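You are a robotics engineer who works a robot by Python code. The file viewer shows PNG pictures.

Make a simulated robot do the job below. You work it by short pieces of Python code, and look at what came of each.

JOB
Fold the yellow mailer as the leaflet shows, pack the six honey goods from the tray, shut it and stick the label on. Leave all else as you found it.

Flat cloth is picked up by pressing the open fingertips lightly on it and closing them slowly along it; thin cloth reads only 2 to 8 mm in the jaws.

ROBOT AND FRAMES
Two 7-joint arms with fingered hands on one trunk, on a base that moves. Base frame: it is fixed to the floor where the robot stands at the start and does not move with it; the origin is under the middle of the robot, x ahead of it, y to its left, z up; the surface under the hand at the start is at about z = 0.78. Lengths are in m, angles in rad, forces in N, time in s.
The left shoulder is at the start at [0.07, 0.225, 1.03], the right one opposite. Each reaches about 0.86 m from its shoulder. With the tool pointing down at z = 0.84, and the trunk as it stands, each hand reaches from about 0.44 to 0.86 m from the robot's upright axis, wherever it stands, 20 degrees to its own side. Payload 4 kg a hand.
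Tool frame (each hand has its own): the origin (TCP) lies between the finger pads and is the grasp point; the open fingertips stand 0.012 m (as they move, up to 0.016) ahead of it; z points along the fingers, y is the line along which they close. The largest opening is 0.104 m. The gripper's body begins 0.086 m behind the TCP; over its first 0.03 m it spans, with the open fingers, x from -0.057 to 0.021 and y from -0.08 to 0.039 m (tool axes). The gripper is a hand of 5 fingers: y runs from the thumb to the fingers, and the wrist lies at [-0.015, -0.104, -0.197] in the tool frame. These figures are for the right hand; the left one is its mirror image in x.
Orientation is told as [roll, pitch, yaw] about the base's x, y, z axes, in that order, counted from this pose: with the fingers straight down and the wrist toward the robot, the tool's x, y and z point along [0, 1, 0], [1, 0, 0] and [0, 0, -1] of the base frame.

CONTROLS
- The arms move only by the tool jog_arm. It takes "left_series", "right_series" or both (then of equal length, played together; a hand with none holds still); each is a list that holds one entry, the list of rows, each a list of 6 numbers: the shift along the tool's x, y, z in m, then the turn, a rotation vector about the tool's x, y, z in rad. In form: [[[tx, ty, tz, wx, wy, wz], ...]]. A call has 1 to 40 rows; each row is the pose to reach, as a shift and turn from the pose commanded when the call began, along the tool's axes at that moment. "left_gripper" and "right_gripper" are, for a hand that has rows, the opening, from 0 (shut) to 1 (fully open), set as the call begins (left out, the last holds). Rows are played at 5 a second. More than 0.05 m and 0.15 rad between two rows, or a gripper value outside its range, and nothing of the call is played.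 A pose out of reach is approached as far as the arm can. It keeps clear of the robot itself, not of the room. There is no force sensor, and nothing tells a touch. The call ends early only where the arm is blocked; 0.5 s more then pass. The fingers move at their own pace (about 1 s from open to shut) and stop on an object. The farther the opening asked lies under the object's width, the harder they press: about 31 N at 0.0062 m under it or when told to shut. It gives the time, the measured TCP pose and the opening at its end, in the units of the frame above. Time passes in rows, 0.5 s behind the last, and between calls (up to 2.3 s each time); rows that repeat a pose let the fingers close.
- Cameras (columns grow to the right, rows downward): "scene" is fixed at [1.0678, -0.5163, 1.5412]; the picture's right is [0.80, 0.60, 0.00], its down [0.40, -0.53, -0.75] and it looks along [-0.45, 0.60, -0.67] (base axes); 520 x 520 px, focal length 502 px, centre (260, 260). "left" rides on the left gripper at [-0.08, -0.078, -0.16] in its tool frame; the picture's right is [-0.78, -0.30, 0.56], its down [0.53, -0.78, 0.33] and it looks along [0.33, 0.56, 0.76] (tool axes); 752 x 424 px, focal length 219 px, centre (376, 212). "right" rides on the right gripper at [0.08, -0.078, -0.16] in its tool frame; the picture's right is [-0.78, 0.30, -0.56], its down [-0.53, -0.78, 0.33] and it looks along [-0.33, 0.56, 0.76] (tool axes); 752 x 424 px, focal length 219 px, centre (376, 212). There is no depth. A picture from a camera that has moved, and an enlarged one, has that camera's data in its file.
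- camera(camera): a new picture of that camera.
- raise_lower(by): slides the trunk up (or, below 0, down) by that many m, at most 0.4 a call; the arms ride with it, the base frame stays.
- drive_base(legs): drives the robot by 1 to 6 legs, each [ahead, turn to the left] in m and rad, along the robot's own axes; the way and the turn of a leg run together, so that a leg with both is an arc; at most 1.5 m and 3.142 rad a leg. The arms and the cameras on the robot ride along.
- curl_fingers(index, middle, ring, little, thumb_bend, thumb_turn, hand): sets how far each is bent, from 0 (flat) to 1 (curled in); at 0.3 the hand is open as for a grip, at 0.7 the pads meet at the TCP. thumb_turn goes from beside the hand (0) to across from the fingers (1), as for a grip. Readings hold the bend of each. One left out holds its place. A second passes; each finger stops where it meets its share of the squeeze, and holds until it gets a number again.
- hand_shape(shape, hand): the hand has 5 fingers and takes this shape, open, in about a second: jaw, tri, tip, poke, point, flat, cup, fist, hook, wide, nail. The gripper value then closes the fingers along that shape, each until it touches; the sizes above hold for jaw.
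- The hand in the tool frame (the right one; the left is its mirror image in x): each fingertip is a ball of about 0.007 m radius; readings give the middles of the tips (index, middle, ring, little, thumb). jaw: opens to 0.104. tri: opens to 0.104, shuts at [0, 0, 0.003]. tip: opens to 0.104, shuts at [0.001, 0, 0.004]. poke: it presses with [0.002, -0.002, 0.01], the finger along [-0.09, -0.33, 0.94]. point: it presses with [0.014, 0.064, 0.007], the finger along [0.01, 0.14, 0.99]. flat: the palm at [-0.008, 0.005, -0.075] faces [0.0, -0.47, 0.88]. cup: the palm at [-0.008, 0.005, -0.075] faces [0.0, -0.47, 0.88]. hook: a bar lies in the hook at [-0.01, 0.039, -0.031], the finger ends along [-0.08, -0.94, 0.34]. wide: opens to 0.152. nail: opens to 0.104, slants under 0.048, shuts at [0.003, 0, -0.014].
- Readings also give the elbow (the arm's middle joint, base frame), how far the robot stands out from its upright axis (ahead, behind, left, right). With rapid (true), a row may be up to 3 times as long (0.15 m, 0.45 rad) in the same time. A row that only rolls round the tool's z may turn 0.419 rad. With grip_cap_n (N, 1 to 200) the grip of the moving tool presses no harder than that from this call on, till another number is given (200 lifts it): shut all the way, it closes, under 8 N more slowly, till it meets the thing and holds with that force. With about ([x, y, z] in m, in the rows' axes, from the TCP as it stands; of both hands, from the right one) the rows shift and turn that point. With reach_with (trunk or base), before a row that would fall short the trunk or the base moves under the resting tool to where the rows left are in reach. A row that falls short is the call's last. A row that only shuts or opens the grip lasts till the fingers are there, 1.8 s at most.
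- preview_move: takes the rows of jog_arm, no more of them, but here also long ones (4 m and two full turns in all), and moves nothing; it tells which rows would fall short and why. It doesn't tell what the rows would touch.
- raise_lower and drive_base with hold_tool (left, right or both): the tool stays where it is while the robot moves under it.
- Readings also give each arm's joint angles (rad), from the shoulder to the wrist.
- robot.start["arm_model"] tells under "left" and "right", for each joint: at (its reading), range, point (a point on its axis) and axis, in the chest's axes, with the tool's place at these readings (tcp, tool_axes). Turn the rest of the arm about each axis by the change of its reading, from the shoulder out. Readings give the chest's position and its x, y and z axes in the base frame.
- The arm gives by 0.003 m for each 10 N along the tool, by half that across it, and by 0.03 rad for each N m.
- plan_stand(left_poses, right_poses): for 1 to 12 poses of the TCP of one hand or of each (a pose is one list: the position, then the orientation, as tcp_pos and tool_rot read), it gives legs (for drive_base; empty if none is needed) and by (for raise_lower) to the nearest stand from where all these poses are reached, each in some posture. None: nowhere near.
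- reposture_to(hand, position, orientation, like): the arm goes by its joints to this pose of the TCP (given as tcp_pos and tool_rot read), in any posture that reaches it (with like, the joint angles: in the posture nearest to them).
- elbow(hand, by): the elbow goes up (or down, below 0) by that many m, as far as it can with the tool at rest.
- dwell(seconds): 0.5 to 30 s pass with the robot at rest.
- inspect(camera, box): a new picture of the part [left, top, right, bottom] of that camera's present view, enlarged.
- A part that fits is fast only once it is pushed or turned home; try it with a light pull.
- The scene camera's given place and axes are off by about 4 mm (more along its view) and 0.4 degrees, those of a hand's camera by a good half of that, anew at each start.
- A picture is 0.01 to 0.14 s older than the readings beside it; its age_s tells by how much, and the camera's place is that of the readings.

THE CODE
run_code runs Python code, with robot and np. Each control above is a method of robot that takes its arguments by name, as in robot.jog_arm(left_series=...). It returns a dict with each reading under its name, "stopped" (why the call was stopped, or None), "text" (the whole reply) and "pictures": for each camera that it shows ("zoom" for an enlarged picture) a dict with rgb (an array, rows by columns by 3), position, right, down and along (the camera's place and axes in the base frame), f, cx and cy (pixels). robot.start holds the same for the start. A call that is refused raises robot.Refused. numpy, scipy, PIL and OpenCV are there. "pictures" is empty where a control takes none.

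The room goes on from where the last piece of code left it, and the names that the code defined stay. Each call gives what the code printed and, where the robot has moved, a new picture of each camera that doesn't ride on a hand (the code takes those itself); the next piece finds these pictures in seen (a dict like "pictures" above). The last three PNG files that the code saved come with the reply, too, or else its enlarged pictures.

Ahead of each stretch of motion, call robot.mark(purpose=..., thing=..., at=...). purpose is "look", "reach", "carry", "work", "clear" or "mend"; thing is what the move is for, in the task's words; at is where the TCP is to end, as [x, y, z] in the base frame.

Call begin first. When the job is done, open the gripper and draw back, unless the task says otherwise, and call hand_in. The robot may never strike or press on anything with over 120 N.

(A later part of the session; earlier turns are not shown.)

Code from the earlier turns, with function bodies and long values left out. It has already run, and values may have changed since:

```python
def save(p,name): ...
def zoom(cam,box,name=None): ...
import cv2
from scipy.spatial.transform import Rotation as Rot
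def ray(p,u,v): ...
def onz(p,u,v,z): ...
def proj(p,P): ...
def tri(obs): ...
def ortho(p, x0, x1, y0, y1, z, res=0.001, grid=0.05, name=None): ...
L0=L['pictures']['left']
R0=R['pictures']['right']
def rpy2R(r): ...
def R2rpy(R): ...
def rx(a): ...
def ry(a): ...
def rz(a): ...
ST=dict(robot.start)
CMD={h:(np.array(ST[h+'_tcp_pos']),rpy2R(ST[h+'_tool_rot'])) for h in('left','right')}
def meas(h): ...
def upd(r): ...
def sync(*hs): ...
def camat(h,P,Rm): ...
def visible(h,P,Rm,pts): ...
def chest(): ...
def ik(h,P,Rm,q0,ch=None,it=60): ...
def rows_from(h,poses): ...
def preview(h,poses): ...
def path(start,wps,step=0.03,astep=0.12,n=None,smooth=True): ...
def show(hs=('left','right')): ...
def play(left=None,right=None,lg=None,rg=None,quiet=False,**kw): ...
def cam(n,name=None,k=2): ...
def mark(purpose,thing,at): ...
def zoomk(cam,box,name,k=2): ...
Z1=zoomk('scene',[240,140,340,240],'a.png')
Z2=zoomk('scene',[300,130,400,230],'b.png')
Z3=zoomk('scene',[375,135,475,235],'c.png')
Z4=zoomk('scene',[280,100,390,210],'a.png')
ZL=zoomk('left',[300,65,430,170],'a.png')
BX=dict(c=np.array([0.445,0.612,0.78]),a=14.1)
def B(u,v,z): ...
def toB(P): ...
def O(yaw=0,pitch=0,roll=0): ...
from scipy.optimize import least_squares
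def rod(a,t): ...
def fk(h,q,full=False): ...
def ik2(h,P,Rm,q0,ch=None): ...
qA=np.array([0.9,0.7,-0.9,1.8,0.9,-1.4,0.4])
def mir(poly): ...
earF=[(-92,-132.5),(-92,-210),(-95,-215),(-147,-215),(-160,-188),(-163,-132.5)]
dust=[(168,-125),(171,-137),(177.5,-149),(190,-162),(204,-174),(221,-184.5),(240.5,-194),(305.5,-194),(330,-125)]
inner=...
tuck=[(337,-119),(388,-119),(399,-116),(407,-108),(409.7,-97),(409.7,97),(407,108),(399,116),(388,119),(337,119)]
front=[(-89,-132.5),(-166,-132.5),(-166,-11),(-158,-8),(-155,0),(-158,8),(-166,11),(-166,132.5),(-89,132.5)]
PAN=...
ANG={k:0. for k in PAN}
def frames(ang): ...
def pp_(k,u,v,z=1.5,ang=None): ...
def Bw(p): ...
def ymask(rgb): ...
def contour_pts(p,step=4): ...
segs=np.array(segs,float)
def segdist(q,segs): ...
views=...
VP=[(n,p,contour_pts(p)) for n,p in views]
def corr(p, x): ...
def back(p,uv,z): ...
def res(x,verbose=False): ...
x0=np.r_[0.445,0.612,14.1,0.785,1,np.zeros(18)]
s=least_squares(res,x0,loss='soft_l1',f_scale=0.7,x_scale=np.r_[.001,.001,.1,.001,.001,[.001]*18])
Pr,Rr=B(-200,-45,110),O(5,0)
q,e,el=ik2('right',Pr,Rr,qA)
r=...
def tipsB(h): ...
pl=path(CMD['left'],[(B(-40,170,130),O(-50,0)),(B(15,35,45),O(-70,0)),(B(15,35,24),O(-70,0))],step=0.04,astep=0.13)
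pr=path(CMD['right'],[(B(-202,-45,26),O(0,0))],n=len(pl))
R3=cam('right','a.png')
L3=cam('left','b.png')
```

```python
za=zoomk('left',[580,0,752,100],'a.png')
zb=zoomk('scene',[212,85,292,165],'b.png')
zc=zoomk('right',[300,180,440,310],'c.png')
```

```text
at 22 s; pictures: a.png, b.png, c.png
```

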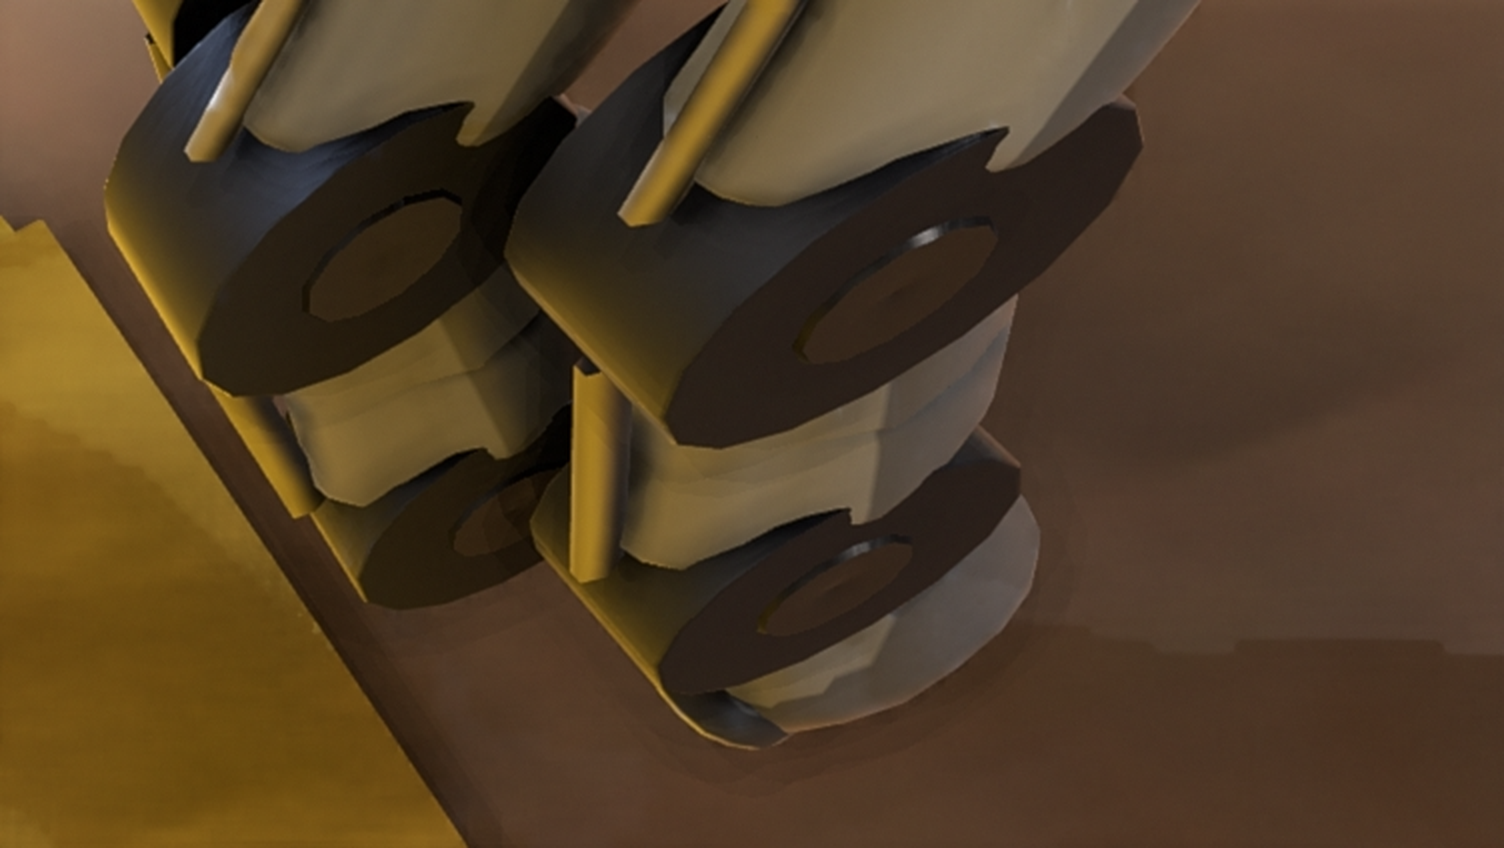

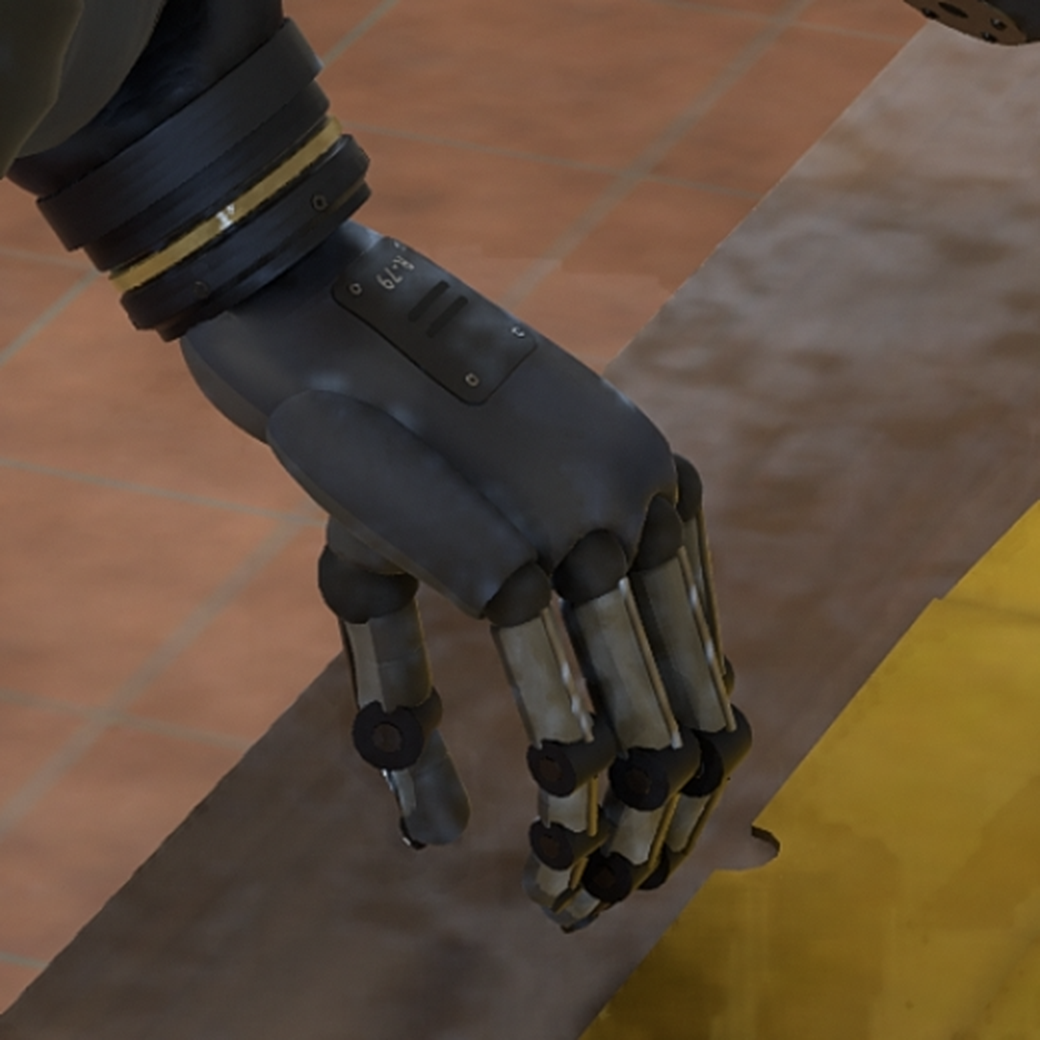

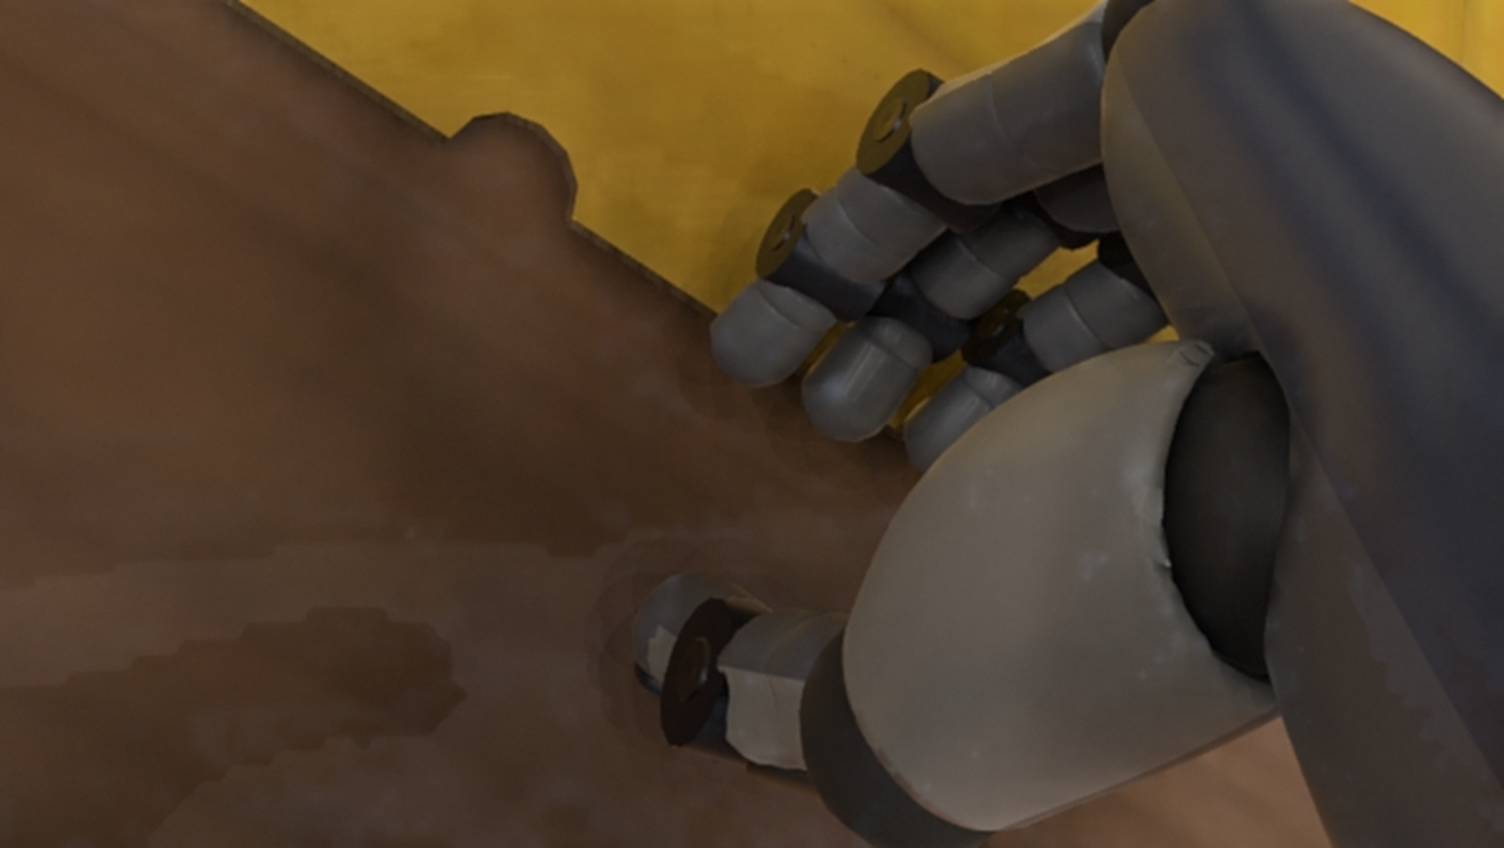

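```python
def intool(h,p,u,v,x):
    P,Rm=meas(h);o,d=ray(p,u,v);o=Rm.T@(o-P);d=Rm.T@d;return (o+d*(x/1000-o[0])/d[0])*1000
for k,(u,v,x) in {'PIP':(890,118,19),'DIP':(783,237,16.5),'tip':(760,338,6.6),'mtip':(850,395,-11.1),'rDIP':(997,325,-20),'tIP':(692,675,9),'ttip':(683,623,-0.3)}.items(): print(k,intool('right',zc,u/2,v/2,x))
Pr_,Rr_=meas('right');Wt=Pr_+np.array(ST['right_fingertips'])@Rr_.T
print(proj(zc,Wt)*2, proj(zb,Wt)*2,proj(za,Wt)*2)
for k,(u,v,x) in {'rMCP':(585,570,-35),'rPIP':(636,782,-41),'rDIP':(603,880,-38),'tIP':(386,736,-9),'ttip':(436,815,0),'ltip':(548,885,-43)}.items(): print(k,intool('right',zb,(u+0)/2,v/2,x))
for k,(u,v,x) in {'iPIP':(898,290,20),'iDIP':(836,585,17),'mPIP':(383,257,0),'mDIP':(510,510,-2)}.items(): print(k,intool('right',za,u/2,v/2,x))
```

```text
PIP [ 19.      30.712  -37.1857]
DIP [ 16.5     23.2123 -14.121 ]
tip [ 6.6    18.6302  3.2199]
mtip [-11.1     19.8396   5.0203]
rDIP [-20.      31.6797 -13.9043]
tIP [  9.     -33.9465 -16.3653]
ttip [ -0.3    -20.4443   9.6785]
[[ 759.8331  328.7623]
 [ 857.2813  385.7899]
 [ 955.034   432.9248]
 [1090.466   451.323 ]
 [ 705.0518  628.7033]] [[591.8681 856.2996]
 [563.5668 891.1327]
 [535.3831 909.5153]
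 [519.2149 900.797 ]
 [405.9966 828.7865]] [[ 799.1461  679.7345]
 [ 653.5034  509.9899]
 [ 558.9841  324.475 ]
 [ 442.0234   72.9867]
 [1874.0805  172.0807]]
rMCP [-35.      36.4543 -88.219 ]
rPIP [-41.      50.6364 -44.6251]
rDIP [-38.      41.759  -17.5891]
tIP [ -9.     -22.3805 -24.471 ]
ttip [  0.     -14.6096  -1.9098]
ltip [-43.      30.9024 -16.637 ]
iPIP [ 20.      36.7414 -42.4875]
iDIP [ 17.      29.8602 -17.7938]
mPIP [  0.      47.7558 -39.6882]
mDIP [ -2.      35.3885 -12.6738]
at 22 s; pictures: none, as the robot has not moved
```

```python
mark('work','hold the mailer base',B(15,35,11))
pl=path(CMD['left'],[(B(15,35,11),O(-70,0))],n=4)
pr=path(CMD['right'],[(B(-213,-45,21),O(-4,0,-4))],n=4)
play(left=pl,right=pr,rg=0.5)
for h in('left','right'): print(h,np.array(ST[h+'_fingertips'])*1000,ST[h+'_bend'],'\n',tipsB(h).round(1))
zc=zoomk('right',[300,180,440,310],'c.png')
za=zoomk('left',[580,0,752,100],'a.png')
```

```text
left tcp [0.4518 0.6472 0.7944] rpy [  0.2  -0.4 -55.9] err mm [-0.8  0.1  2.4] deg [-0.2 -0.4  0. ] gap 0.1034 q [ 1.03  0.32 -0.82  1.44  1.21 -1.37 -0.42]
right tcp [0.2515 0.5142 0.8033] rpy [-4.1  0.2 10. ] err mm [0.7 0.1 1.3] deg [-0.1  0.2 -0.1] gap 0.0507 q [ 1.84  0.33 -1.92  2.45  1.05 -1.64  2.21]
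left [[ -5.8  57.7   2.8]
 [ 11.2  58.8   4.8]
 [ 28.4  59.8  -0.5]
 [ 42.8  57.6 -19.6]
 [ -0.4 -59.3   1.5]] [0.3, 0.3, 0.3, 0.3, 0.3, 0.97] 
 [[ 28.6 -20.9  11. ]
 [ 45.  -16.1   9. ]
 [ 61.5 -11.2  14.4]
 [ 74.1  -4.1  33.5]
 [ -6.4  90.9  11.5]]
right [[  6.   33.1   4.2]
 [-11.1  32.5   4.4]
 [-26.5  33.5   0. ]
 [-42.7  36.3 -12.3]
 [  0.  -33.8   2.3]] [0.5, 0.5, 0.5, 0.5, 0.52, 1.0] 
 [[-178.9  -41.8   17.6]
 [-180.7  -58.8   18.6]
 [-180.8  -73.9   24.1]
 [-179.   -89.3   37.5]
 [-246.   -42.9   20.1]]
at 24 s; pictures: scene, c.png, a.png
```

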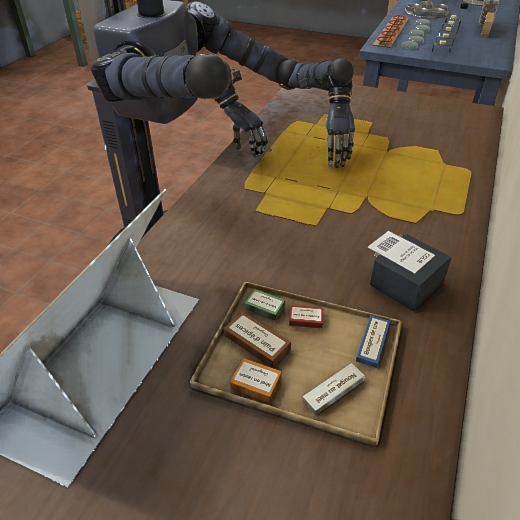

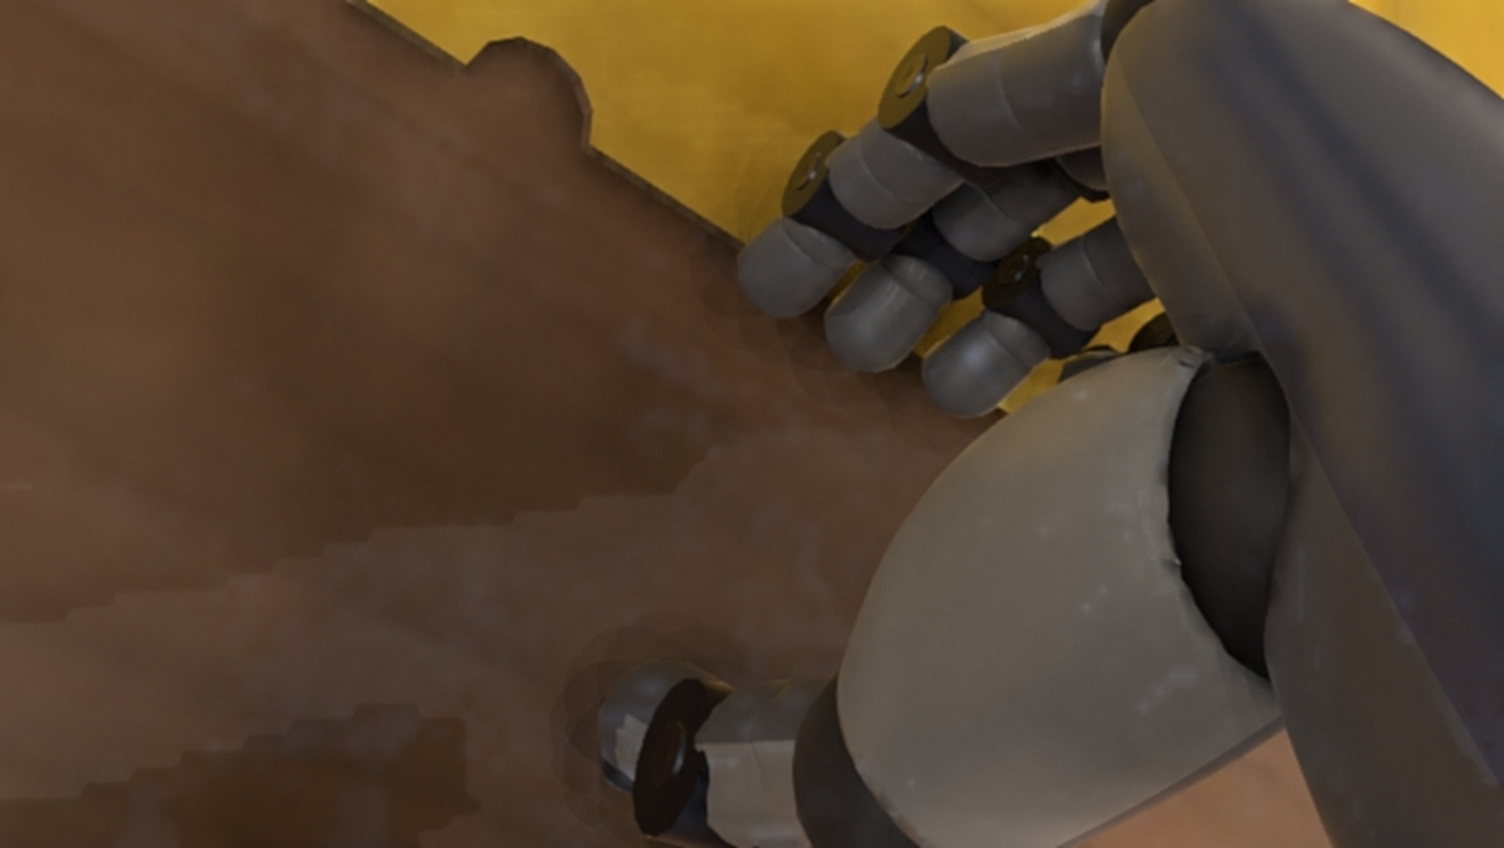

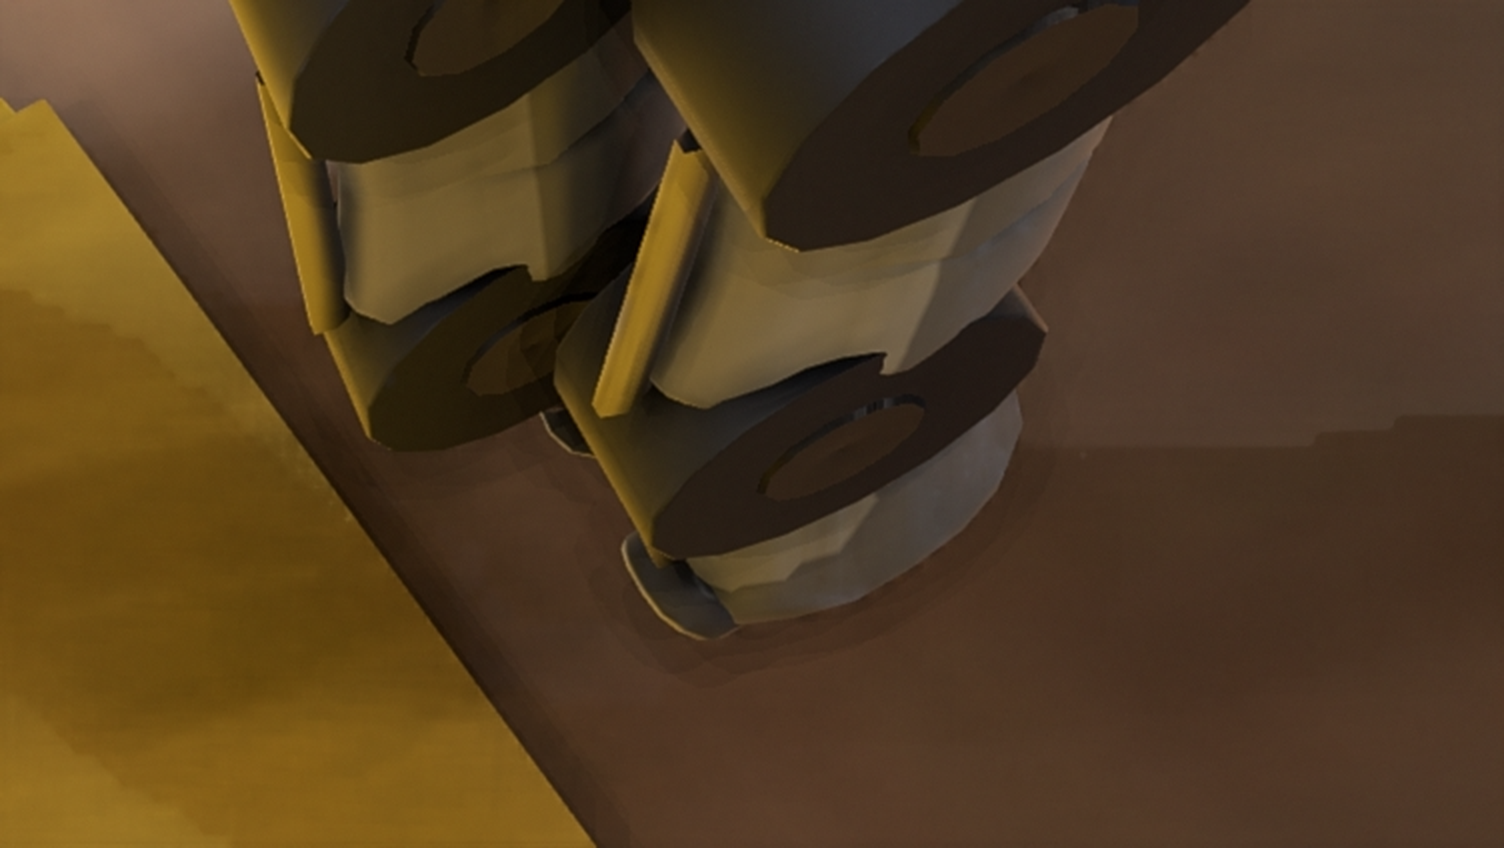

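```python
def contour_pts(p,step=4):
    f=cv2.GaussianBlur(p['rgb'].astype(np.float32),(0,0),0.7)
    y=f[...,1]-f[...,2]
    loc=cv2.dilate(cv2.GaussianBlur(y,(0,0),1.5),np.ones((9,9)))
    y=np.where(loc>50,y-(loc+18)/2,-20).astype(np.float32)
    y2=cv2.resize(y,None,fx=3,fy=3,interpolation=cv2.INTER_LINEAR)
    cs,_=cv2.findContours((y2>0).astype(np.uint8),cv2.RETR_EXTERNAL,cv2.CHAIN_APPROX_NONE)
    pts=np.concatenate([c[:,0] for c in cs if len(c)>600])[::step*3]
    pts=(pts+0.5)/3;H_,W_=y.shape
    return pts[(pts[:,0]>3)&(pts[:,0]<W_-3)&(pts[:,1]>3)&(pts[:,1]<H_-3)]
views2=views+[('left',L3),('right',R3),('left',cam('left')),('right',cam('right')),('right',zc)]
def prune(x,thr):
    out=[]
    for n,p in views2:
        uv=contour_pts(p);i={'scene':0,'left':1,'right':2}[n];q=corr(p,x[5+6*i:11+6*i])
        b=((back(q,uv,x[3])-[x[0],x[1],0])@rz(x[2]))[:,:2]*1000/x[4]
        out.append((n,p,uv[segdist(b,segs)<thr]))
    return out
x=s.x.copy()
for thr in(5,3,2.5):
    VP=prune(x,thr)
    s=least_squares(lambda x:np.r_[res(x),(x[3]-0.7832)/0.0004],x,loss='soft_l1',f_scale=1,x_scale=np.r_[.001,.001,.1,.001,.001,[.001]*18]);x=s.x
print(s.x[:5],s.x[5:].reshape(3,6));res(s.x,True)
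print(np.sqrt(np.diag(np.linalg.inv(s.jac.T@s.jac)))[:5])
CORR={n:x[5+6*i:11+6*i].copy() for i,n in enumerate(('scene','left','right'))}
Pr_,Rr_=meas('right');Wt=Pr_+np.array(ST['right_fingertips'])@Rr_.T
print(proj(corr(zc,CORR['right']),Wt)*2,'obs (786,268),(873,323),(968,373),(645,715)')
print(proj(corr(za,CORR['left']),Wt)*2)
```

```text
[ 0.4428  0.608  14.1656  0.7827  0.9871] [[-0.0005  0.0035  0.0125  0.0007 -0.0037 -0.0011]
 [ 0.0023  0.0007  0.0054 -0.0007 -0.0049  0.0006]
 [ 0.0016 -0.0022  0.0021  0.003  -0.0042 -0.0025]]
scene 310 0.44 1.41
scene 294 0.43 1.27
scene 319 0.22 0.47
scene 297 0.54 1.21
left 130 0.72 1.48
right 118 0.77 1.36
left 266 0.73 1.39
left 294 0.58 1.16
right 286 0.47 0.98
right 329 0.53 1.3
left 171 0.49 1.3
right 109 0.57 0.83
left 175 0.88 1.38
right 91 0.4 1.0
right 60 0.19 0.28
[0.0002 0.0002 0.0228 0.0006 0.0004]
[[ 787.7329  275.6115]
 [ 874.1479  338.8592]
 [ 970.0447  377.4414]
 [1107.026   395.8391]
 [ 667.8425  741.192 ]] obs (786,268),(873,323),(968,373),(645,715)
[[ 843.3474  481.9853]
 [ 745.9188  293.0471]
 [ 658.5565   85.7864]
 [ 573.6674 -230.73  ]
 [3186.097  -504.3543]]
at 24 s; pictures: none, as the robot has not moved
```

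```python
SC=0.987
PAN={k:(par,None if hp is None else (hp[0]*SC,hp[1]*SC),d,[(u*SC,v*SC) for u,v in poly]) for k,(par,hp,d,poly) in PAN.items()}
BX.update(c=np.array([0.4428,0.608,0.7802]),a=14.17)
def pose(tp,bp,Rm): return (Bw(bp)-Rm@np.asarray(tp,float)/1000,Rm)
IDX5=np.array([6,33.1,4.2])
Rf=O(-4,0,-4)
print(tipsB('right').round(1),tipsB('left').round(1))
def fw(th,r): 
    t=np.radians(th);return np.array([-87.8-r*np.cos(t)-7.3,-40,1.5+r*np.sin(t)+5.2])
pr=[pose(IDX5,[-176,-40,12],Rf),pose(IDX5,[-175,-40,7.5],Rf),pose(IDX5,[-174,-40,6.5],Rf),pose(IDX5,[-171,-40,6.5],Rf),pose(IDX5,[-168.5,-40,6.6],Rf),pose(IDX5,fw(0,71.5),Rf),pose(IDX5,fw(0,71.5),Rf)]
pl=path(CMD['left'],[(CMD['left'][0]-[0,0,0.003],CMD['left'][1])],n=2)
mark('work','fold front wall up',pr[-1][0])
play(left=pl,right=pr)
print(tipsB('right').round(1),tipsB('left').round(1))
za=zoomk('left',[580,0,752,100],'a.png')
```

```text
[[-175.   -40.9   18.4]
 [-176.9  -57.8   19.4]
 [-177.   -72.9   24.9]
 [-175.2  -88.4   38.3]
 [-242.2  -41.8   20.9]] [[ 32.5 -20.4  11.8]
 [ 48.9 -15.7   9.8]
 [ 65.4 -10.7  15.2]
 [ 78.1  -3.7  34.3]
 [ -2.2  91.4  12.3]]
left tcp [0.4518 0.6476 0.7939] rpy [  0.3  -0.9 -55.8] err mm [-0.8  0.5  4.9] deg [-0.6 -0.8  0.1] gap 0.1039 q [ 1.03  0.33 -0.82  1.44  1.21 -1.37 -0.42]
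right tcp [0.2585 0.5161 0.7936] rpy [-4.1  0.  10. ] err mm [-1.  -0.9  2.1] deg [-0.1 -0.  -0.2] gap 0.051 q [ 1.84  0.33 -1.96  2.42  1.02 -1.61  2.19]
[[-170.   -40.4    9.5]
 [-169.6  -57.7    9.8]
 [-169.7  -72.8   15.3]
 [-168.   -88.3   28.7]
 [-234.9  -41.7   11.1]] [[ 32.8 -20.   11.8]
 [ 49.1 -15.3   9.9]
 [ 65.6 -10.3  15.3]
 [ 78.2  -3.   34.4]
 [ -2.2  91.7  11.2]]
at 25 s; pictures: scene, a.png
```

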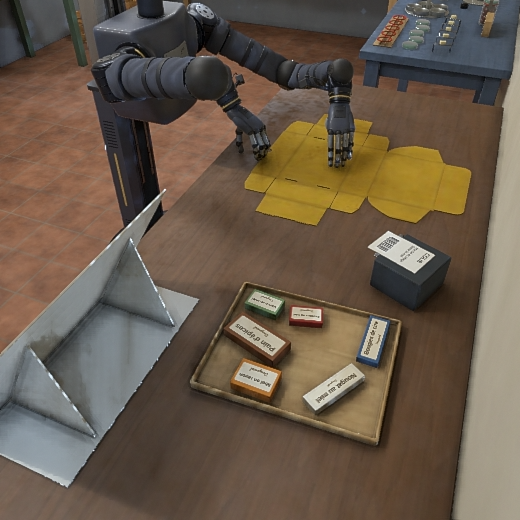

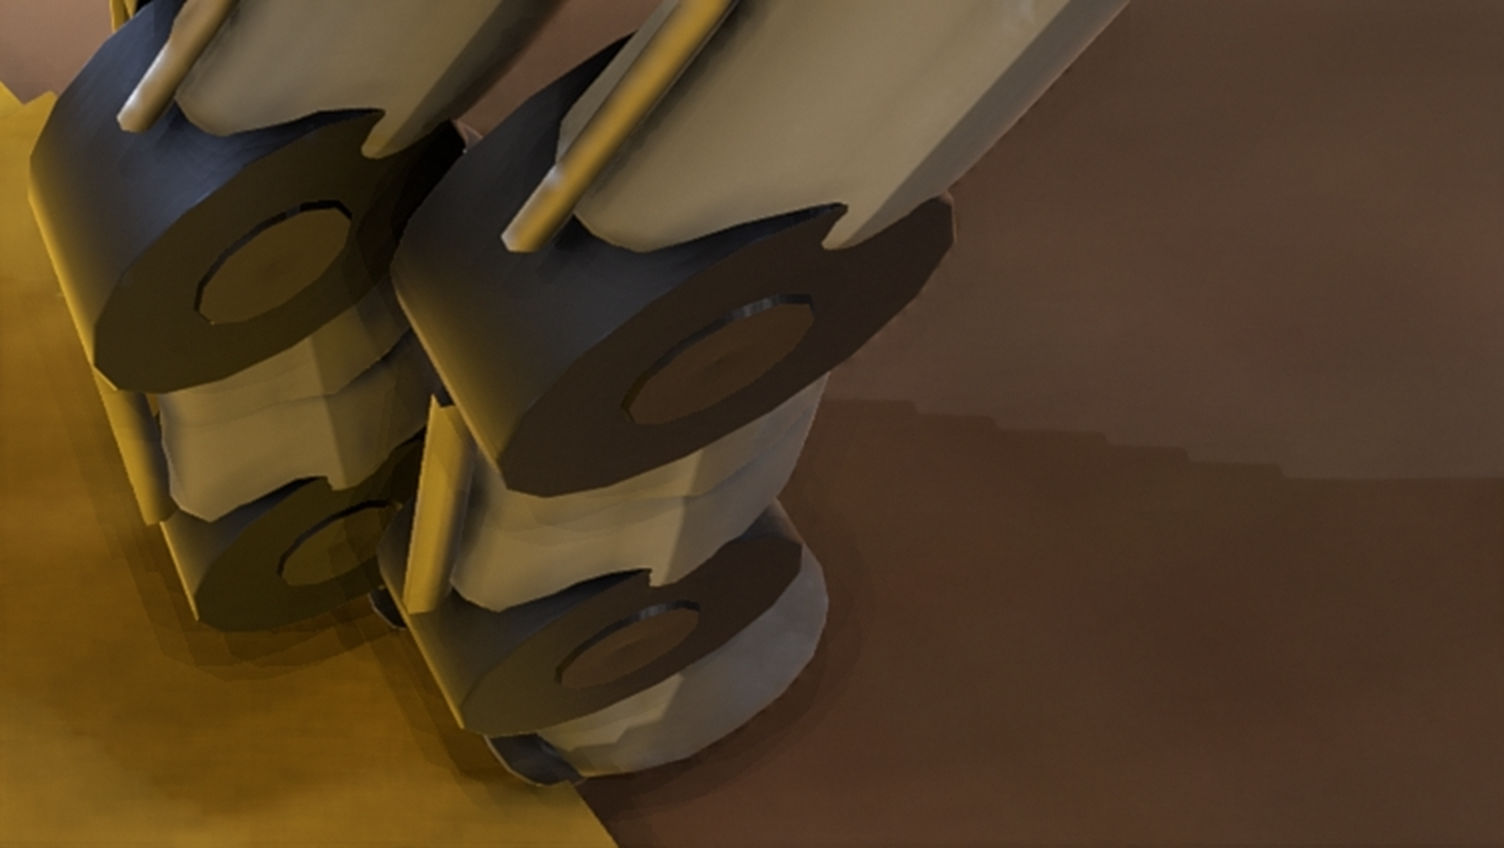

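```python
print(np.array(ST['right_fingertips'])*1000,ST['right_bend'],ST['chest position'])
zc=zoomk('right',[330,190,410,250],'c.png')
zb=zoomk('scene',[235,125,285,175],'b.png')
```

```text
[[  6.1  30.8   3.5]
 [-11.1  32.5   4.4]
 [-26.5  33.5   0. ]
 [-42.7  36.3 -12.3]
 [  0.  -33.8   2.3]] [0.52, 0.5, 0.5, 0.5, 0.5, 1.0] [-0.1128, 0.482, 1.0287]
at 25 s; pictures: c.png, b.png
```

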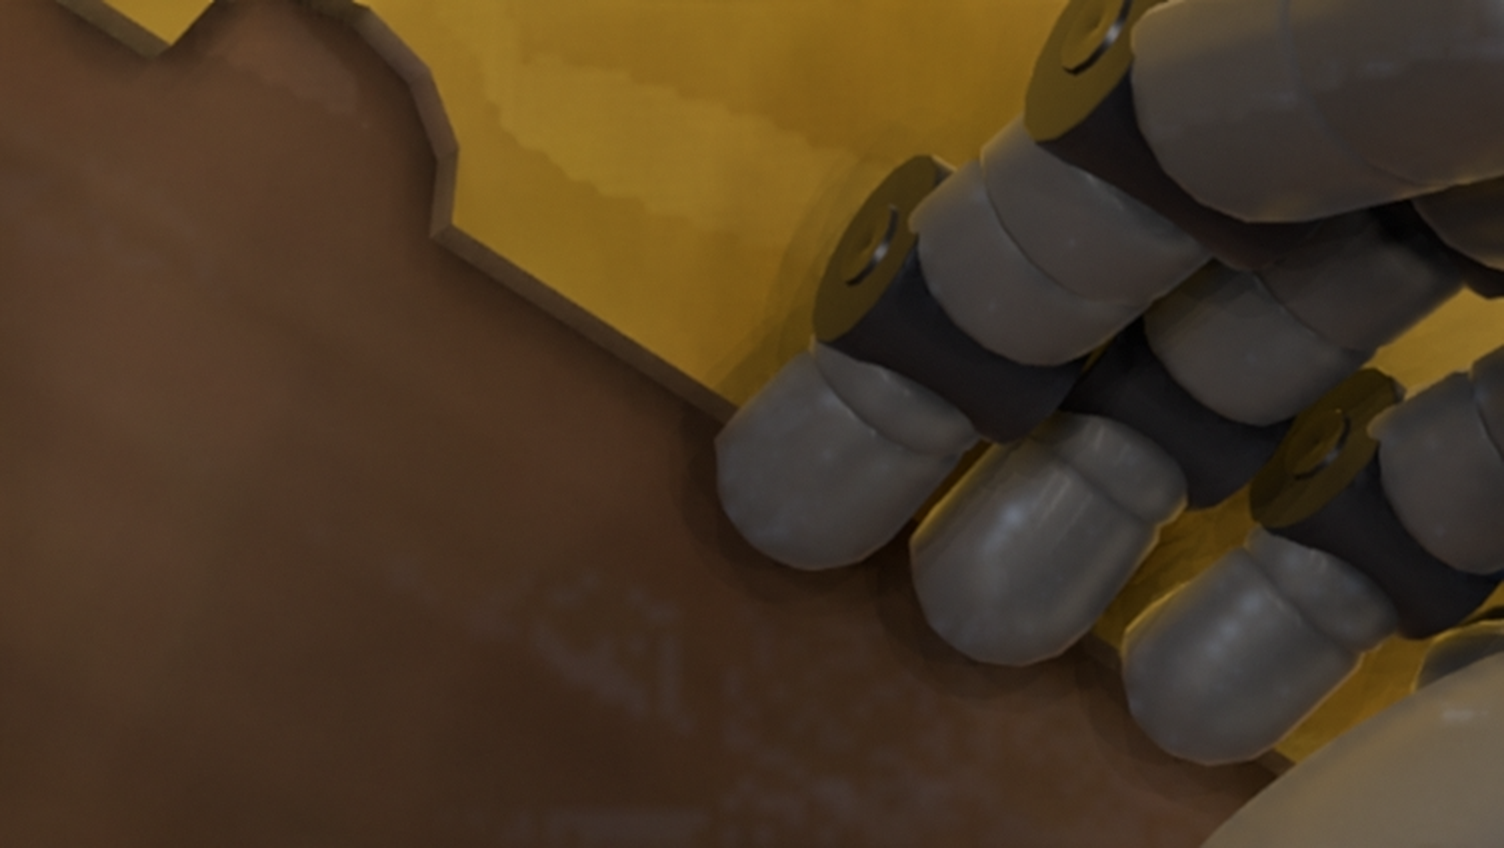

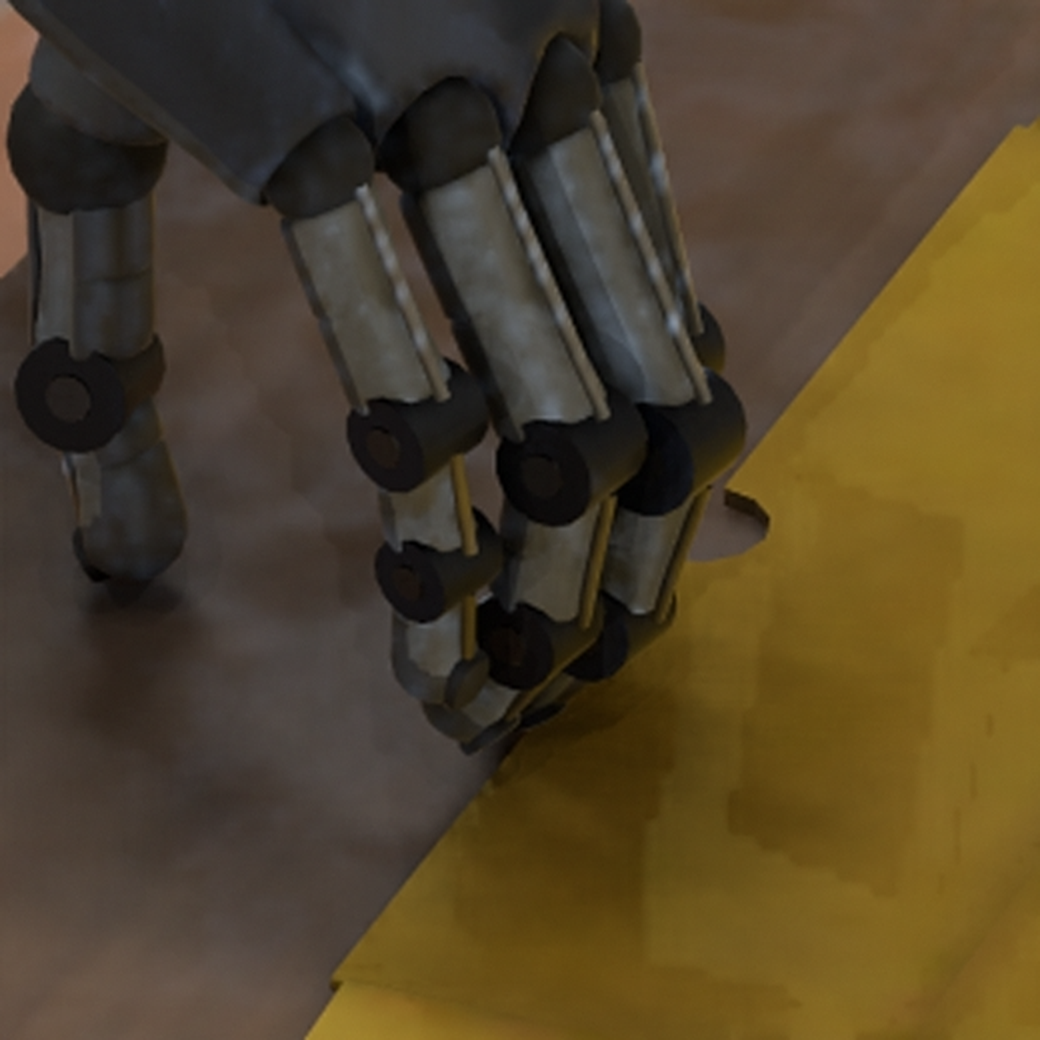

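```python
pr=[pose(IDX5,fw(t,r),Rf) for t,r in[(0,70.5),(2,70.5),(5,70.5),(9,70.5),(14,70.5),(20,70.5)]]
play(right=pr)
print(tipsB('right').round(1),np.array(ST['right_fingertips'])[:2]*1000)
zb=zoomk('scene',[225,105,305,185],'b.png');cam('right','a.png');
```

```text
right tcp [0.2646 0.5175 0.8157] rpy [-4.1  0.1 10. ] err mm [ 0.  -0.8  0.1] deg [-0.1  0.  -0.2] gap 0.0528 q [ 1.89  0.36 -1.9   2.42  1.1  -1.61  2.14]
[[-162.   -40.2   31. ]
 [-163.4  -57.9   31.9]
 [-163.5  -72.9   37.3]
 [-161.8  -88.4   50.8]
 [-228.7  -41.8   33.2]] [[  6.6  32.6   4. ]
 [-11.1  32.5   4.4]]
at 27 s; pictures: scene, b.png, a.png
```

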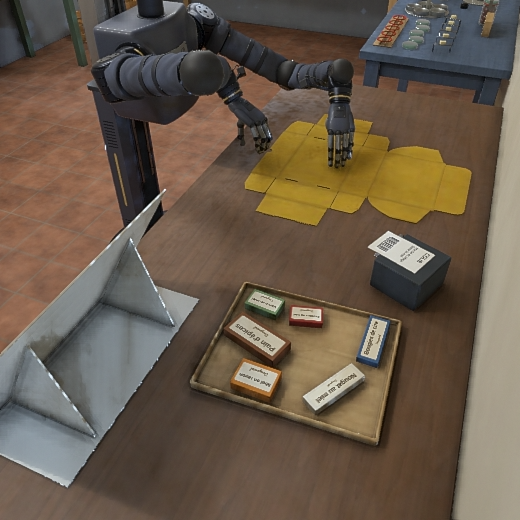

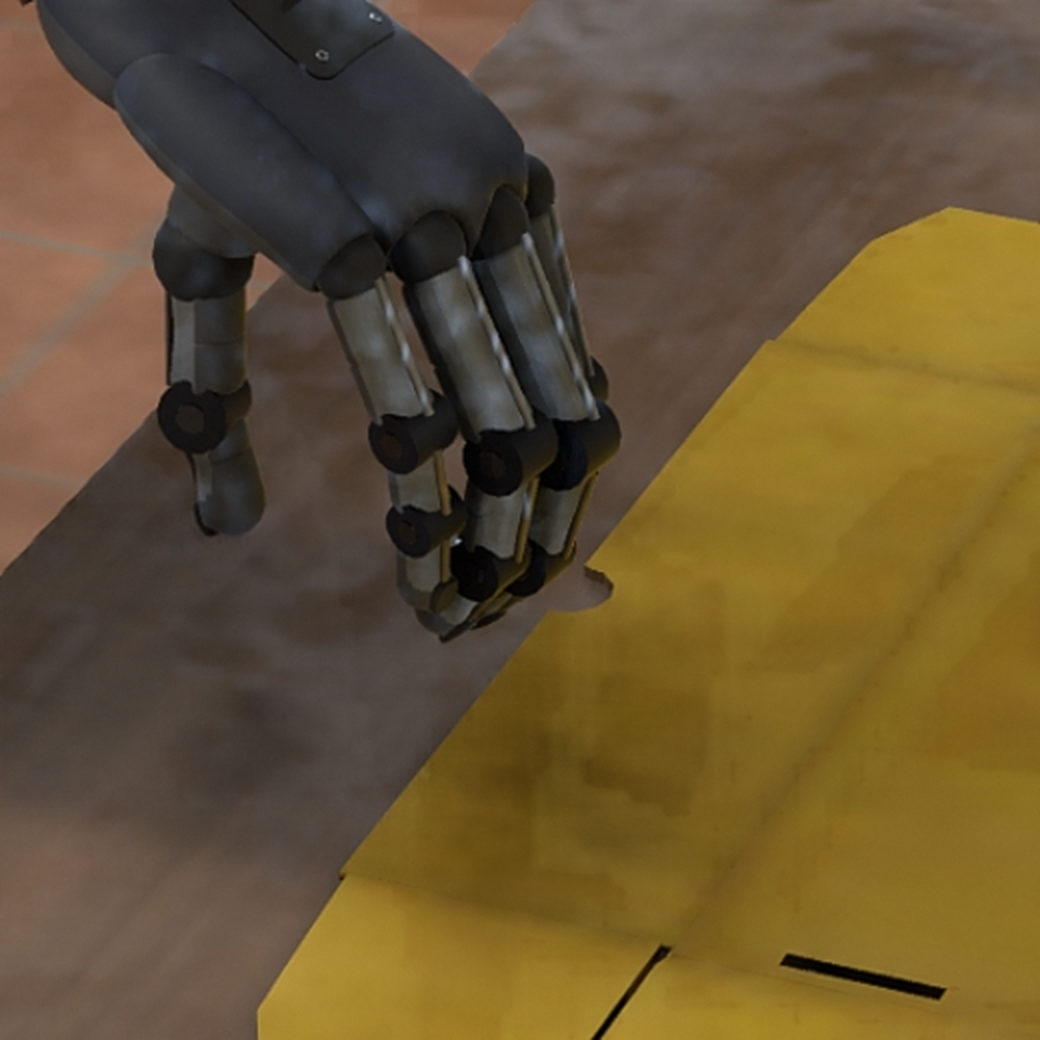

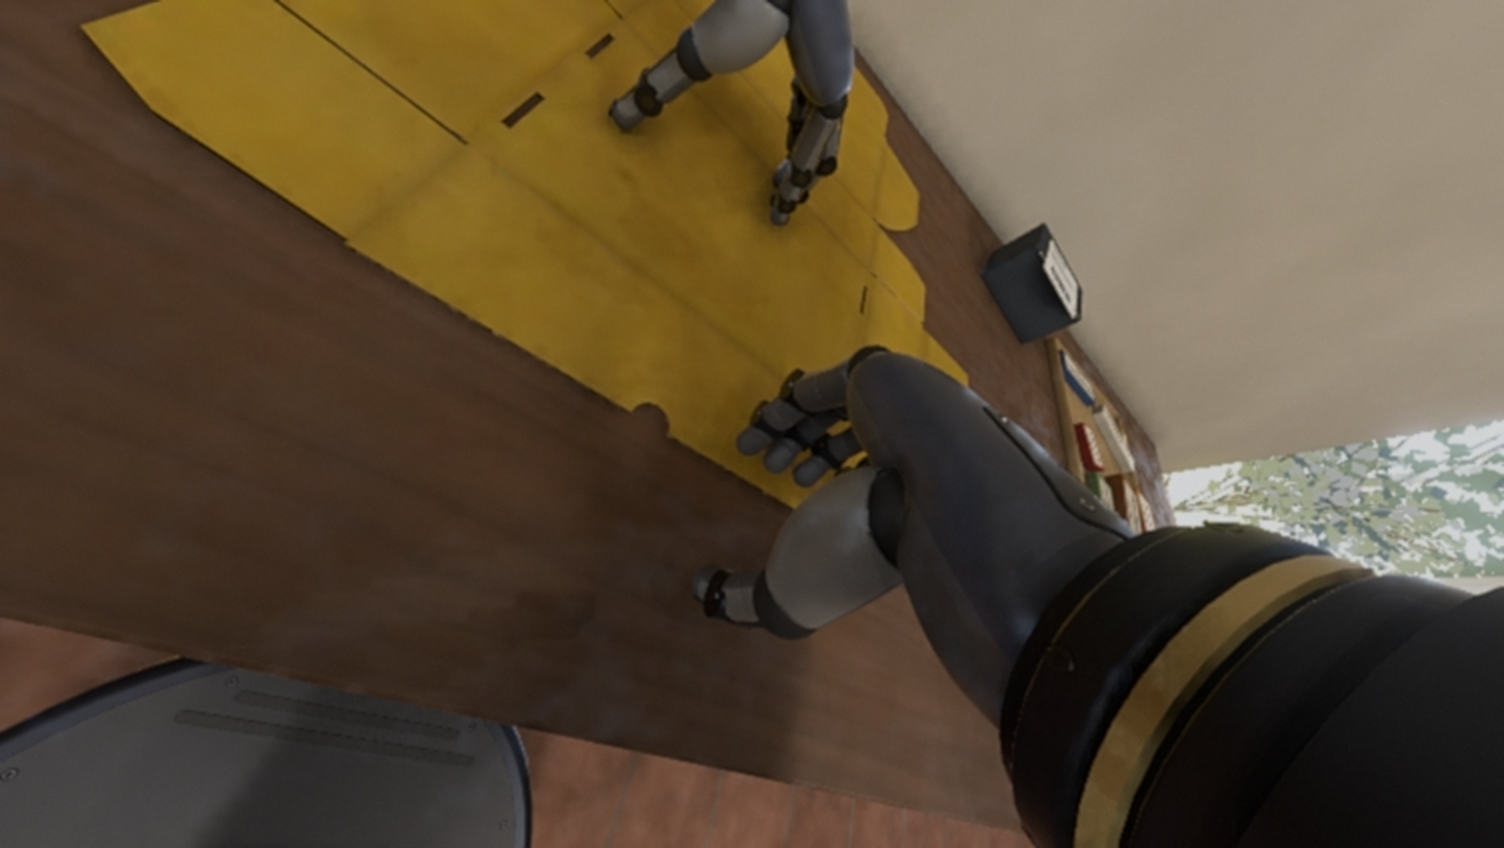

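```python
def rays(p,uv):
    uv=np.array(uv,float)/2
    d=p['along']+np.outer((uv[:,0]-p['cx'])/p['f'],p['right'])+np.outer((uv[:,1]-p['cy'])/p['f'],p['down'])
    return d/np.linalg.norm(d,axis=1)[:,None]
pa=corr(za,CORR['left']);pc=corr(zc,CORR['right'])
Rb=rz(BX['a'])
oa=toB(pa['position']);oc=toB(pc['position'])
da=rays(pa,[(828,600),(815,650),(765,712),(700,752),(620,773)])@Rb
dc=rays(pc,[(716,440),(720,495),(760,550),(815,570),(865,558)])@Rb
def f(x): return np.r_[np.linalg.norm(np.cross(x[:3]-oa,da),axis=1)-x[3],np.linalg.norm(np.cross(x[:3]-oc,dc),axis=1)-x[3],0.3*(x[3]-7)]
sol=least_squares(f,[-170,-40,9,7]);print(sol.x,sol.fun)
ea=rays(pa,[(50,92),(620,845)])@Rb;ec=rays(pc,[(455,228),(738,405)])@Rb;eb=rays(pc,[(435,240),(727,420)])@Rb
na=np.cross(*ea);na/=np.linalg.norm(na);nc=np.cross(*ec);nc/=np.linalg.norm(nc);nb=np.cross(*eb);nb/=np.linalg.norm(nb)
E=np.linalg.solve([na,nc,[0,1,0]],[na@oa,nc@oc,-40]);print('edge top',E,'bottom z',(nb@oc-nb[0]*E[0]-nb[1]*E[1])/nb[2])
for uv in[(545,785),(520,775),(485,738)]:
    d=(rays(pa,[uv])@Rb)[0]
    for v in(-36,-40): print(uv,v,oa+d*(sol.x[1]+40+v-oa[1])/d[1])
```

```text
[-167.8209  -38.4087    8.1873    6.7697] [ 0.0572 -0.1297 -0.126  -0.1379 -0.2014  0.4127  0.1029 -0.0324  0.0396 -0.0058 -0.0691]
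edge top [-163.7686  -40.        3.2887] bottom z 0.9397891935225469
(545, 785) -36 [-161.8214  -34.4087    4.9963]
(545, 785) -40 [-164.4586  -38.4087   -0.4588]
(520, 775) -36 [-160.1507  -34.4087    7.0798]
(520, 775) -40 [-162.7311  -38.4087    1.6956]
(485, 738) -36 [-157.3314  -34.4087   12.3661]
(485, 738) -40 [-159.8159  -38.4087    7.1614]
at 27 s; pictures: none, as the robot has not moved
```

```python
mark('mend','front wall edge, with the thumb nail',B(-155,-45,30))
r=upd(robot.hand_shape(shape='nail',hand='right'));print(np.array(ST['right_fingertips'])*1000,ST['right_bend'])
pr=path(CMD['right'],[(B(-160,-45,28),O(0,-12))],n=5)
print(preview('right',pr))
play(right=pr,rg=0.38)
print(np.array(ST['right_fingertips'])*1000,ST['right_bend'],tipsB('right').round(1))
zb=zoomk('scene',[228,112,298,182],'b.png');za=zoomk('left',[520,0,752,130],'a.png');zc=zoomk('right',[300,190,440,300],'c.png')
```

```text
[[ -0.3  57.4   2.2]
 [ -9.1  -3.2 -45. ]
 [-25.3  -7.4 -49.8]
 [-36.8  -9.1 -55.9]
 [  0.5 -59.4   1.6]] [0.31, 0.91, 0.92, 0.93, 0.3, 0.97]
every row is in reach
right fingertips at the last pose, as now bent (base frame): [[0.354, 0.539, 0.818], [0.289, 0.513, 0.854], [0.288, 0.497, 0.858], [0.288, 0.484, 0.865], [0.242, 0.511, 0.794]]
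right tcp [0.298  0.5267 0.8089] rpy [  0.2 -12.   14.5] err mm [-0.7  1.5  0.7] deg [0.2 0.  0.4] gap 0.0393 q [ 1.87  0.39 -2.04  2.46  0.73 -1.59  2.19]
[[  2.1  24.4 -14.2]
 [ -9.7  -3.6 -48. ]
 [-25.7  -6.9 -55.8]
 [-35.7  -7.4 -62.7]
 [  1.2 -25.6 -15.7]] [0.67, 0.93, 0.95, 0.97, 0.43, 1.0] [[-139.4  -41.2   47.7]
 [-173.8  -53.3   74.9]
 [-178.5  -69.4   81.8]
 [-180.4  -79.4   88.4]
 [-188.6  -42.4   38.7]]
at 30 s; pictures: scene, b.png, a.png, c.png
```

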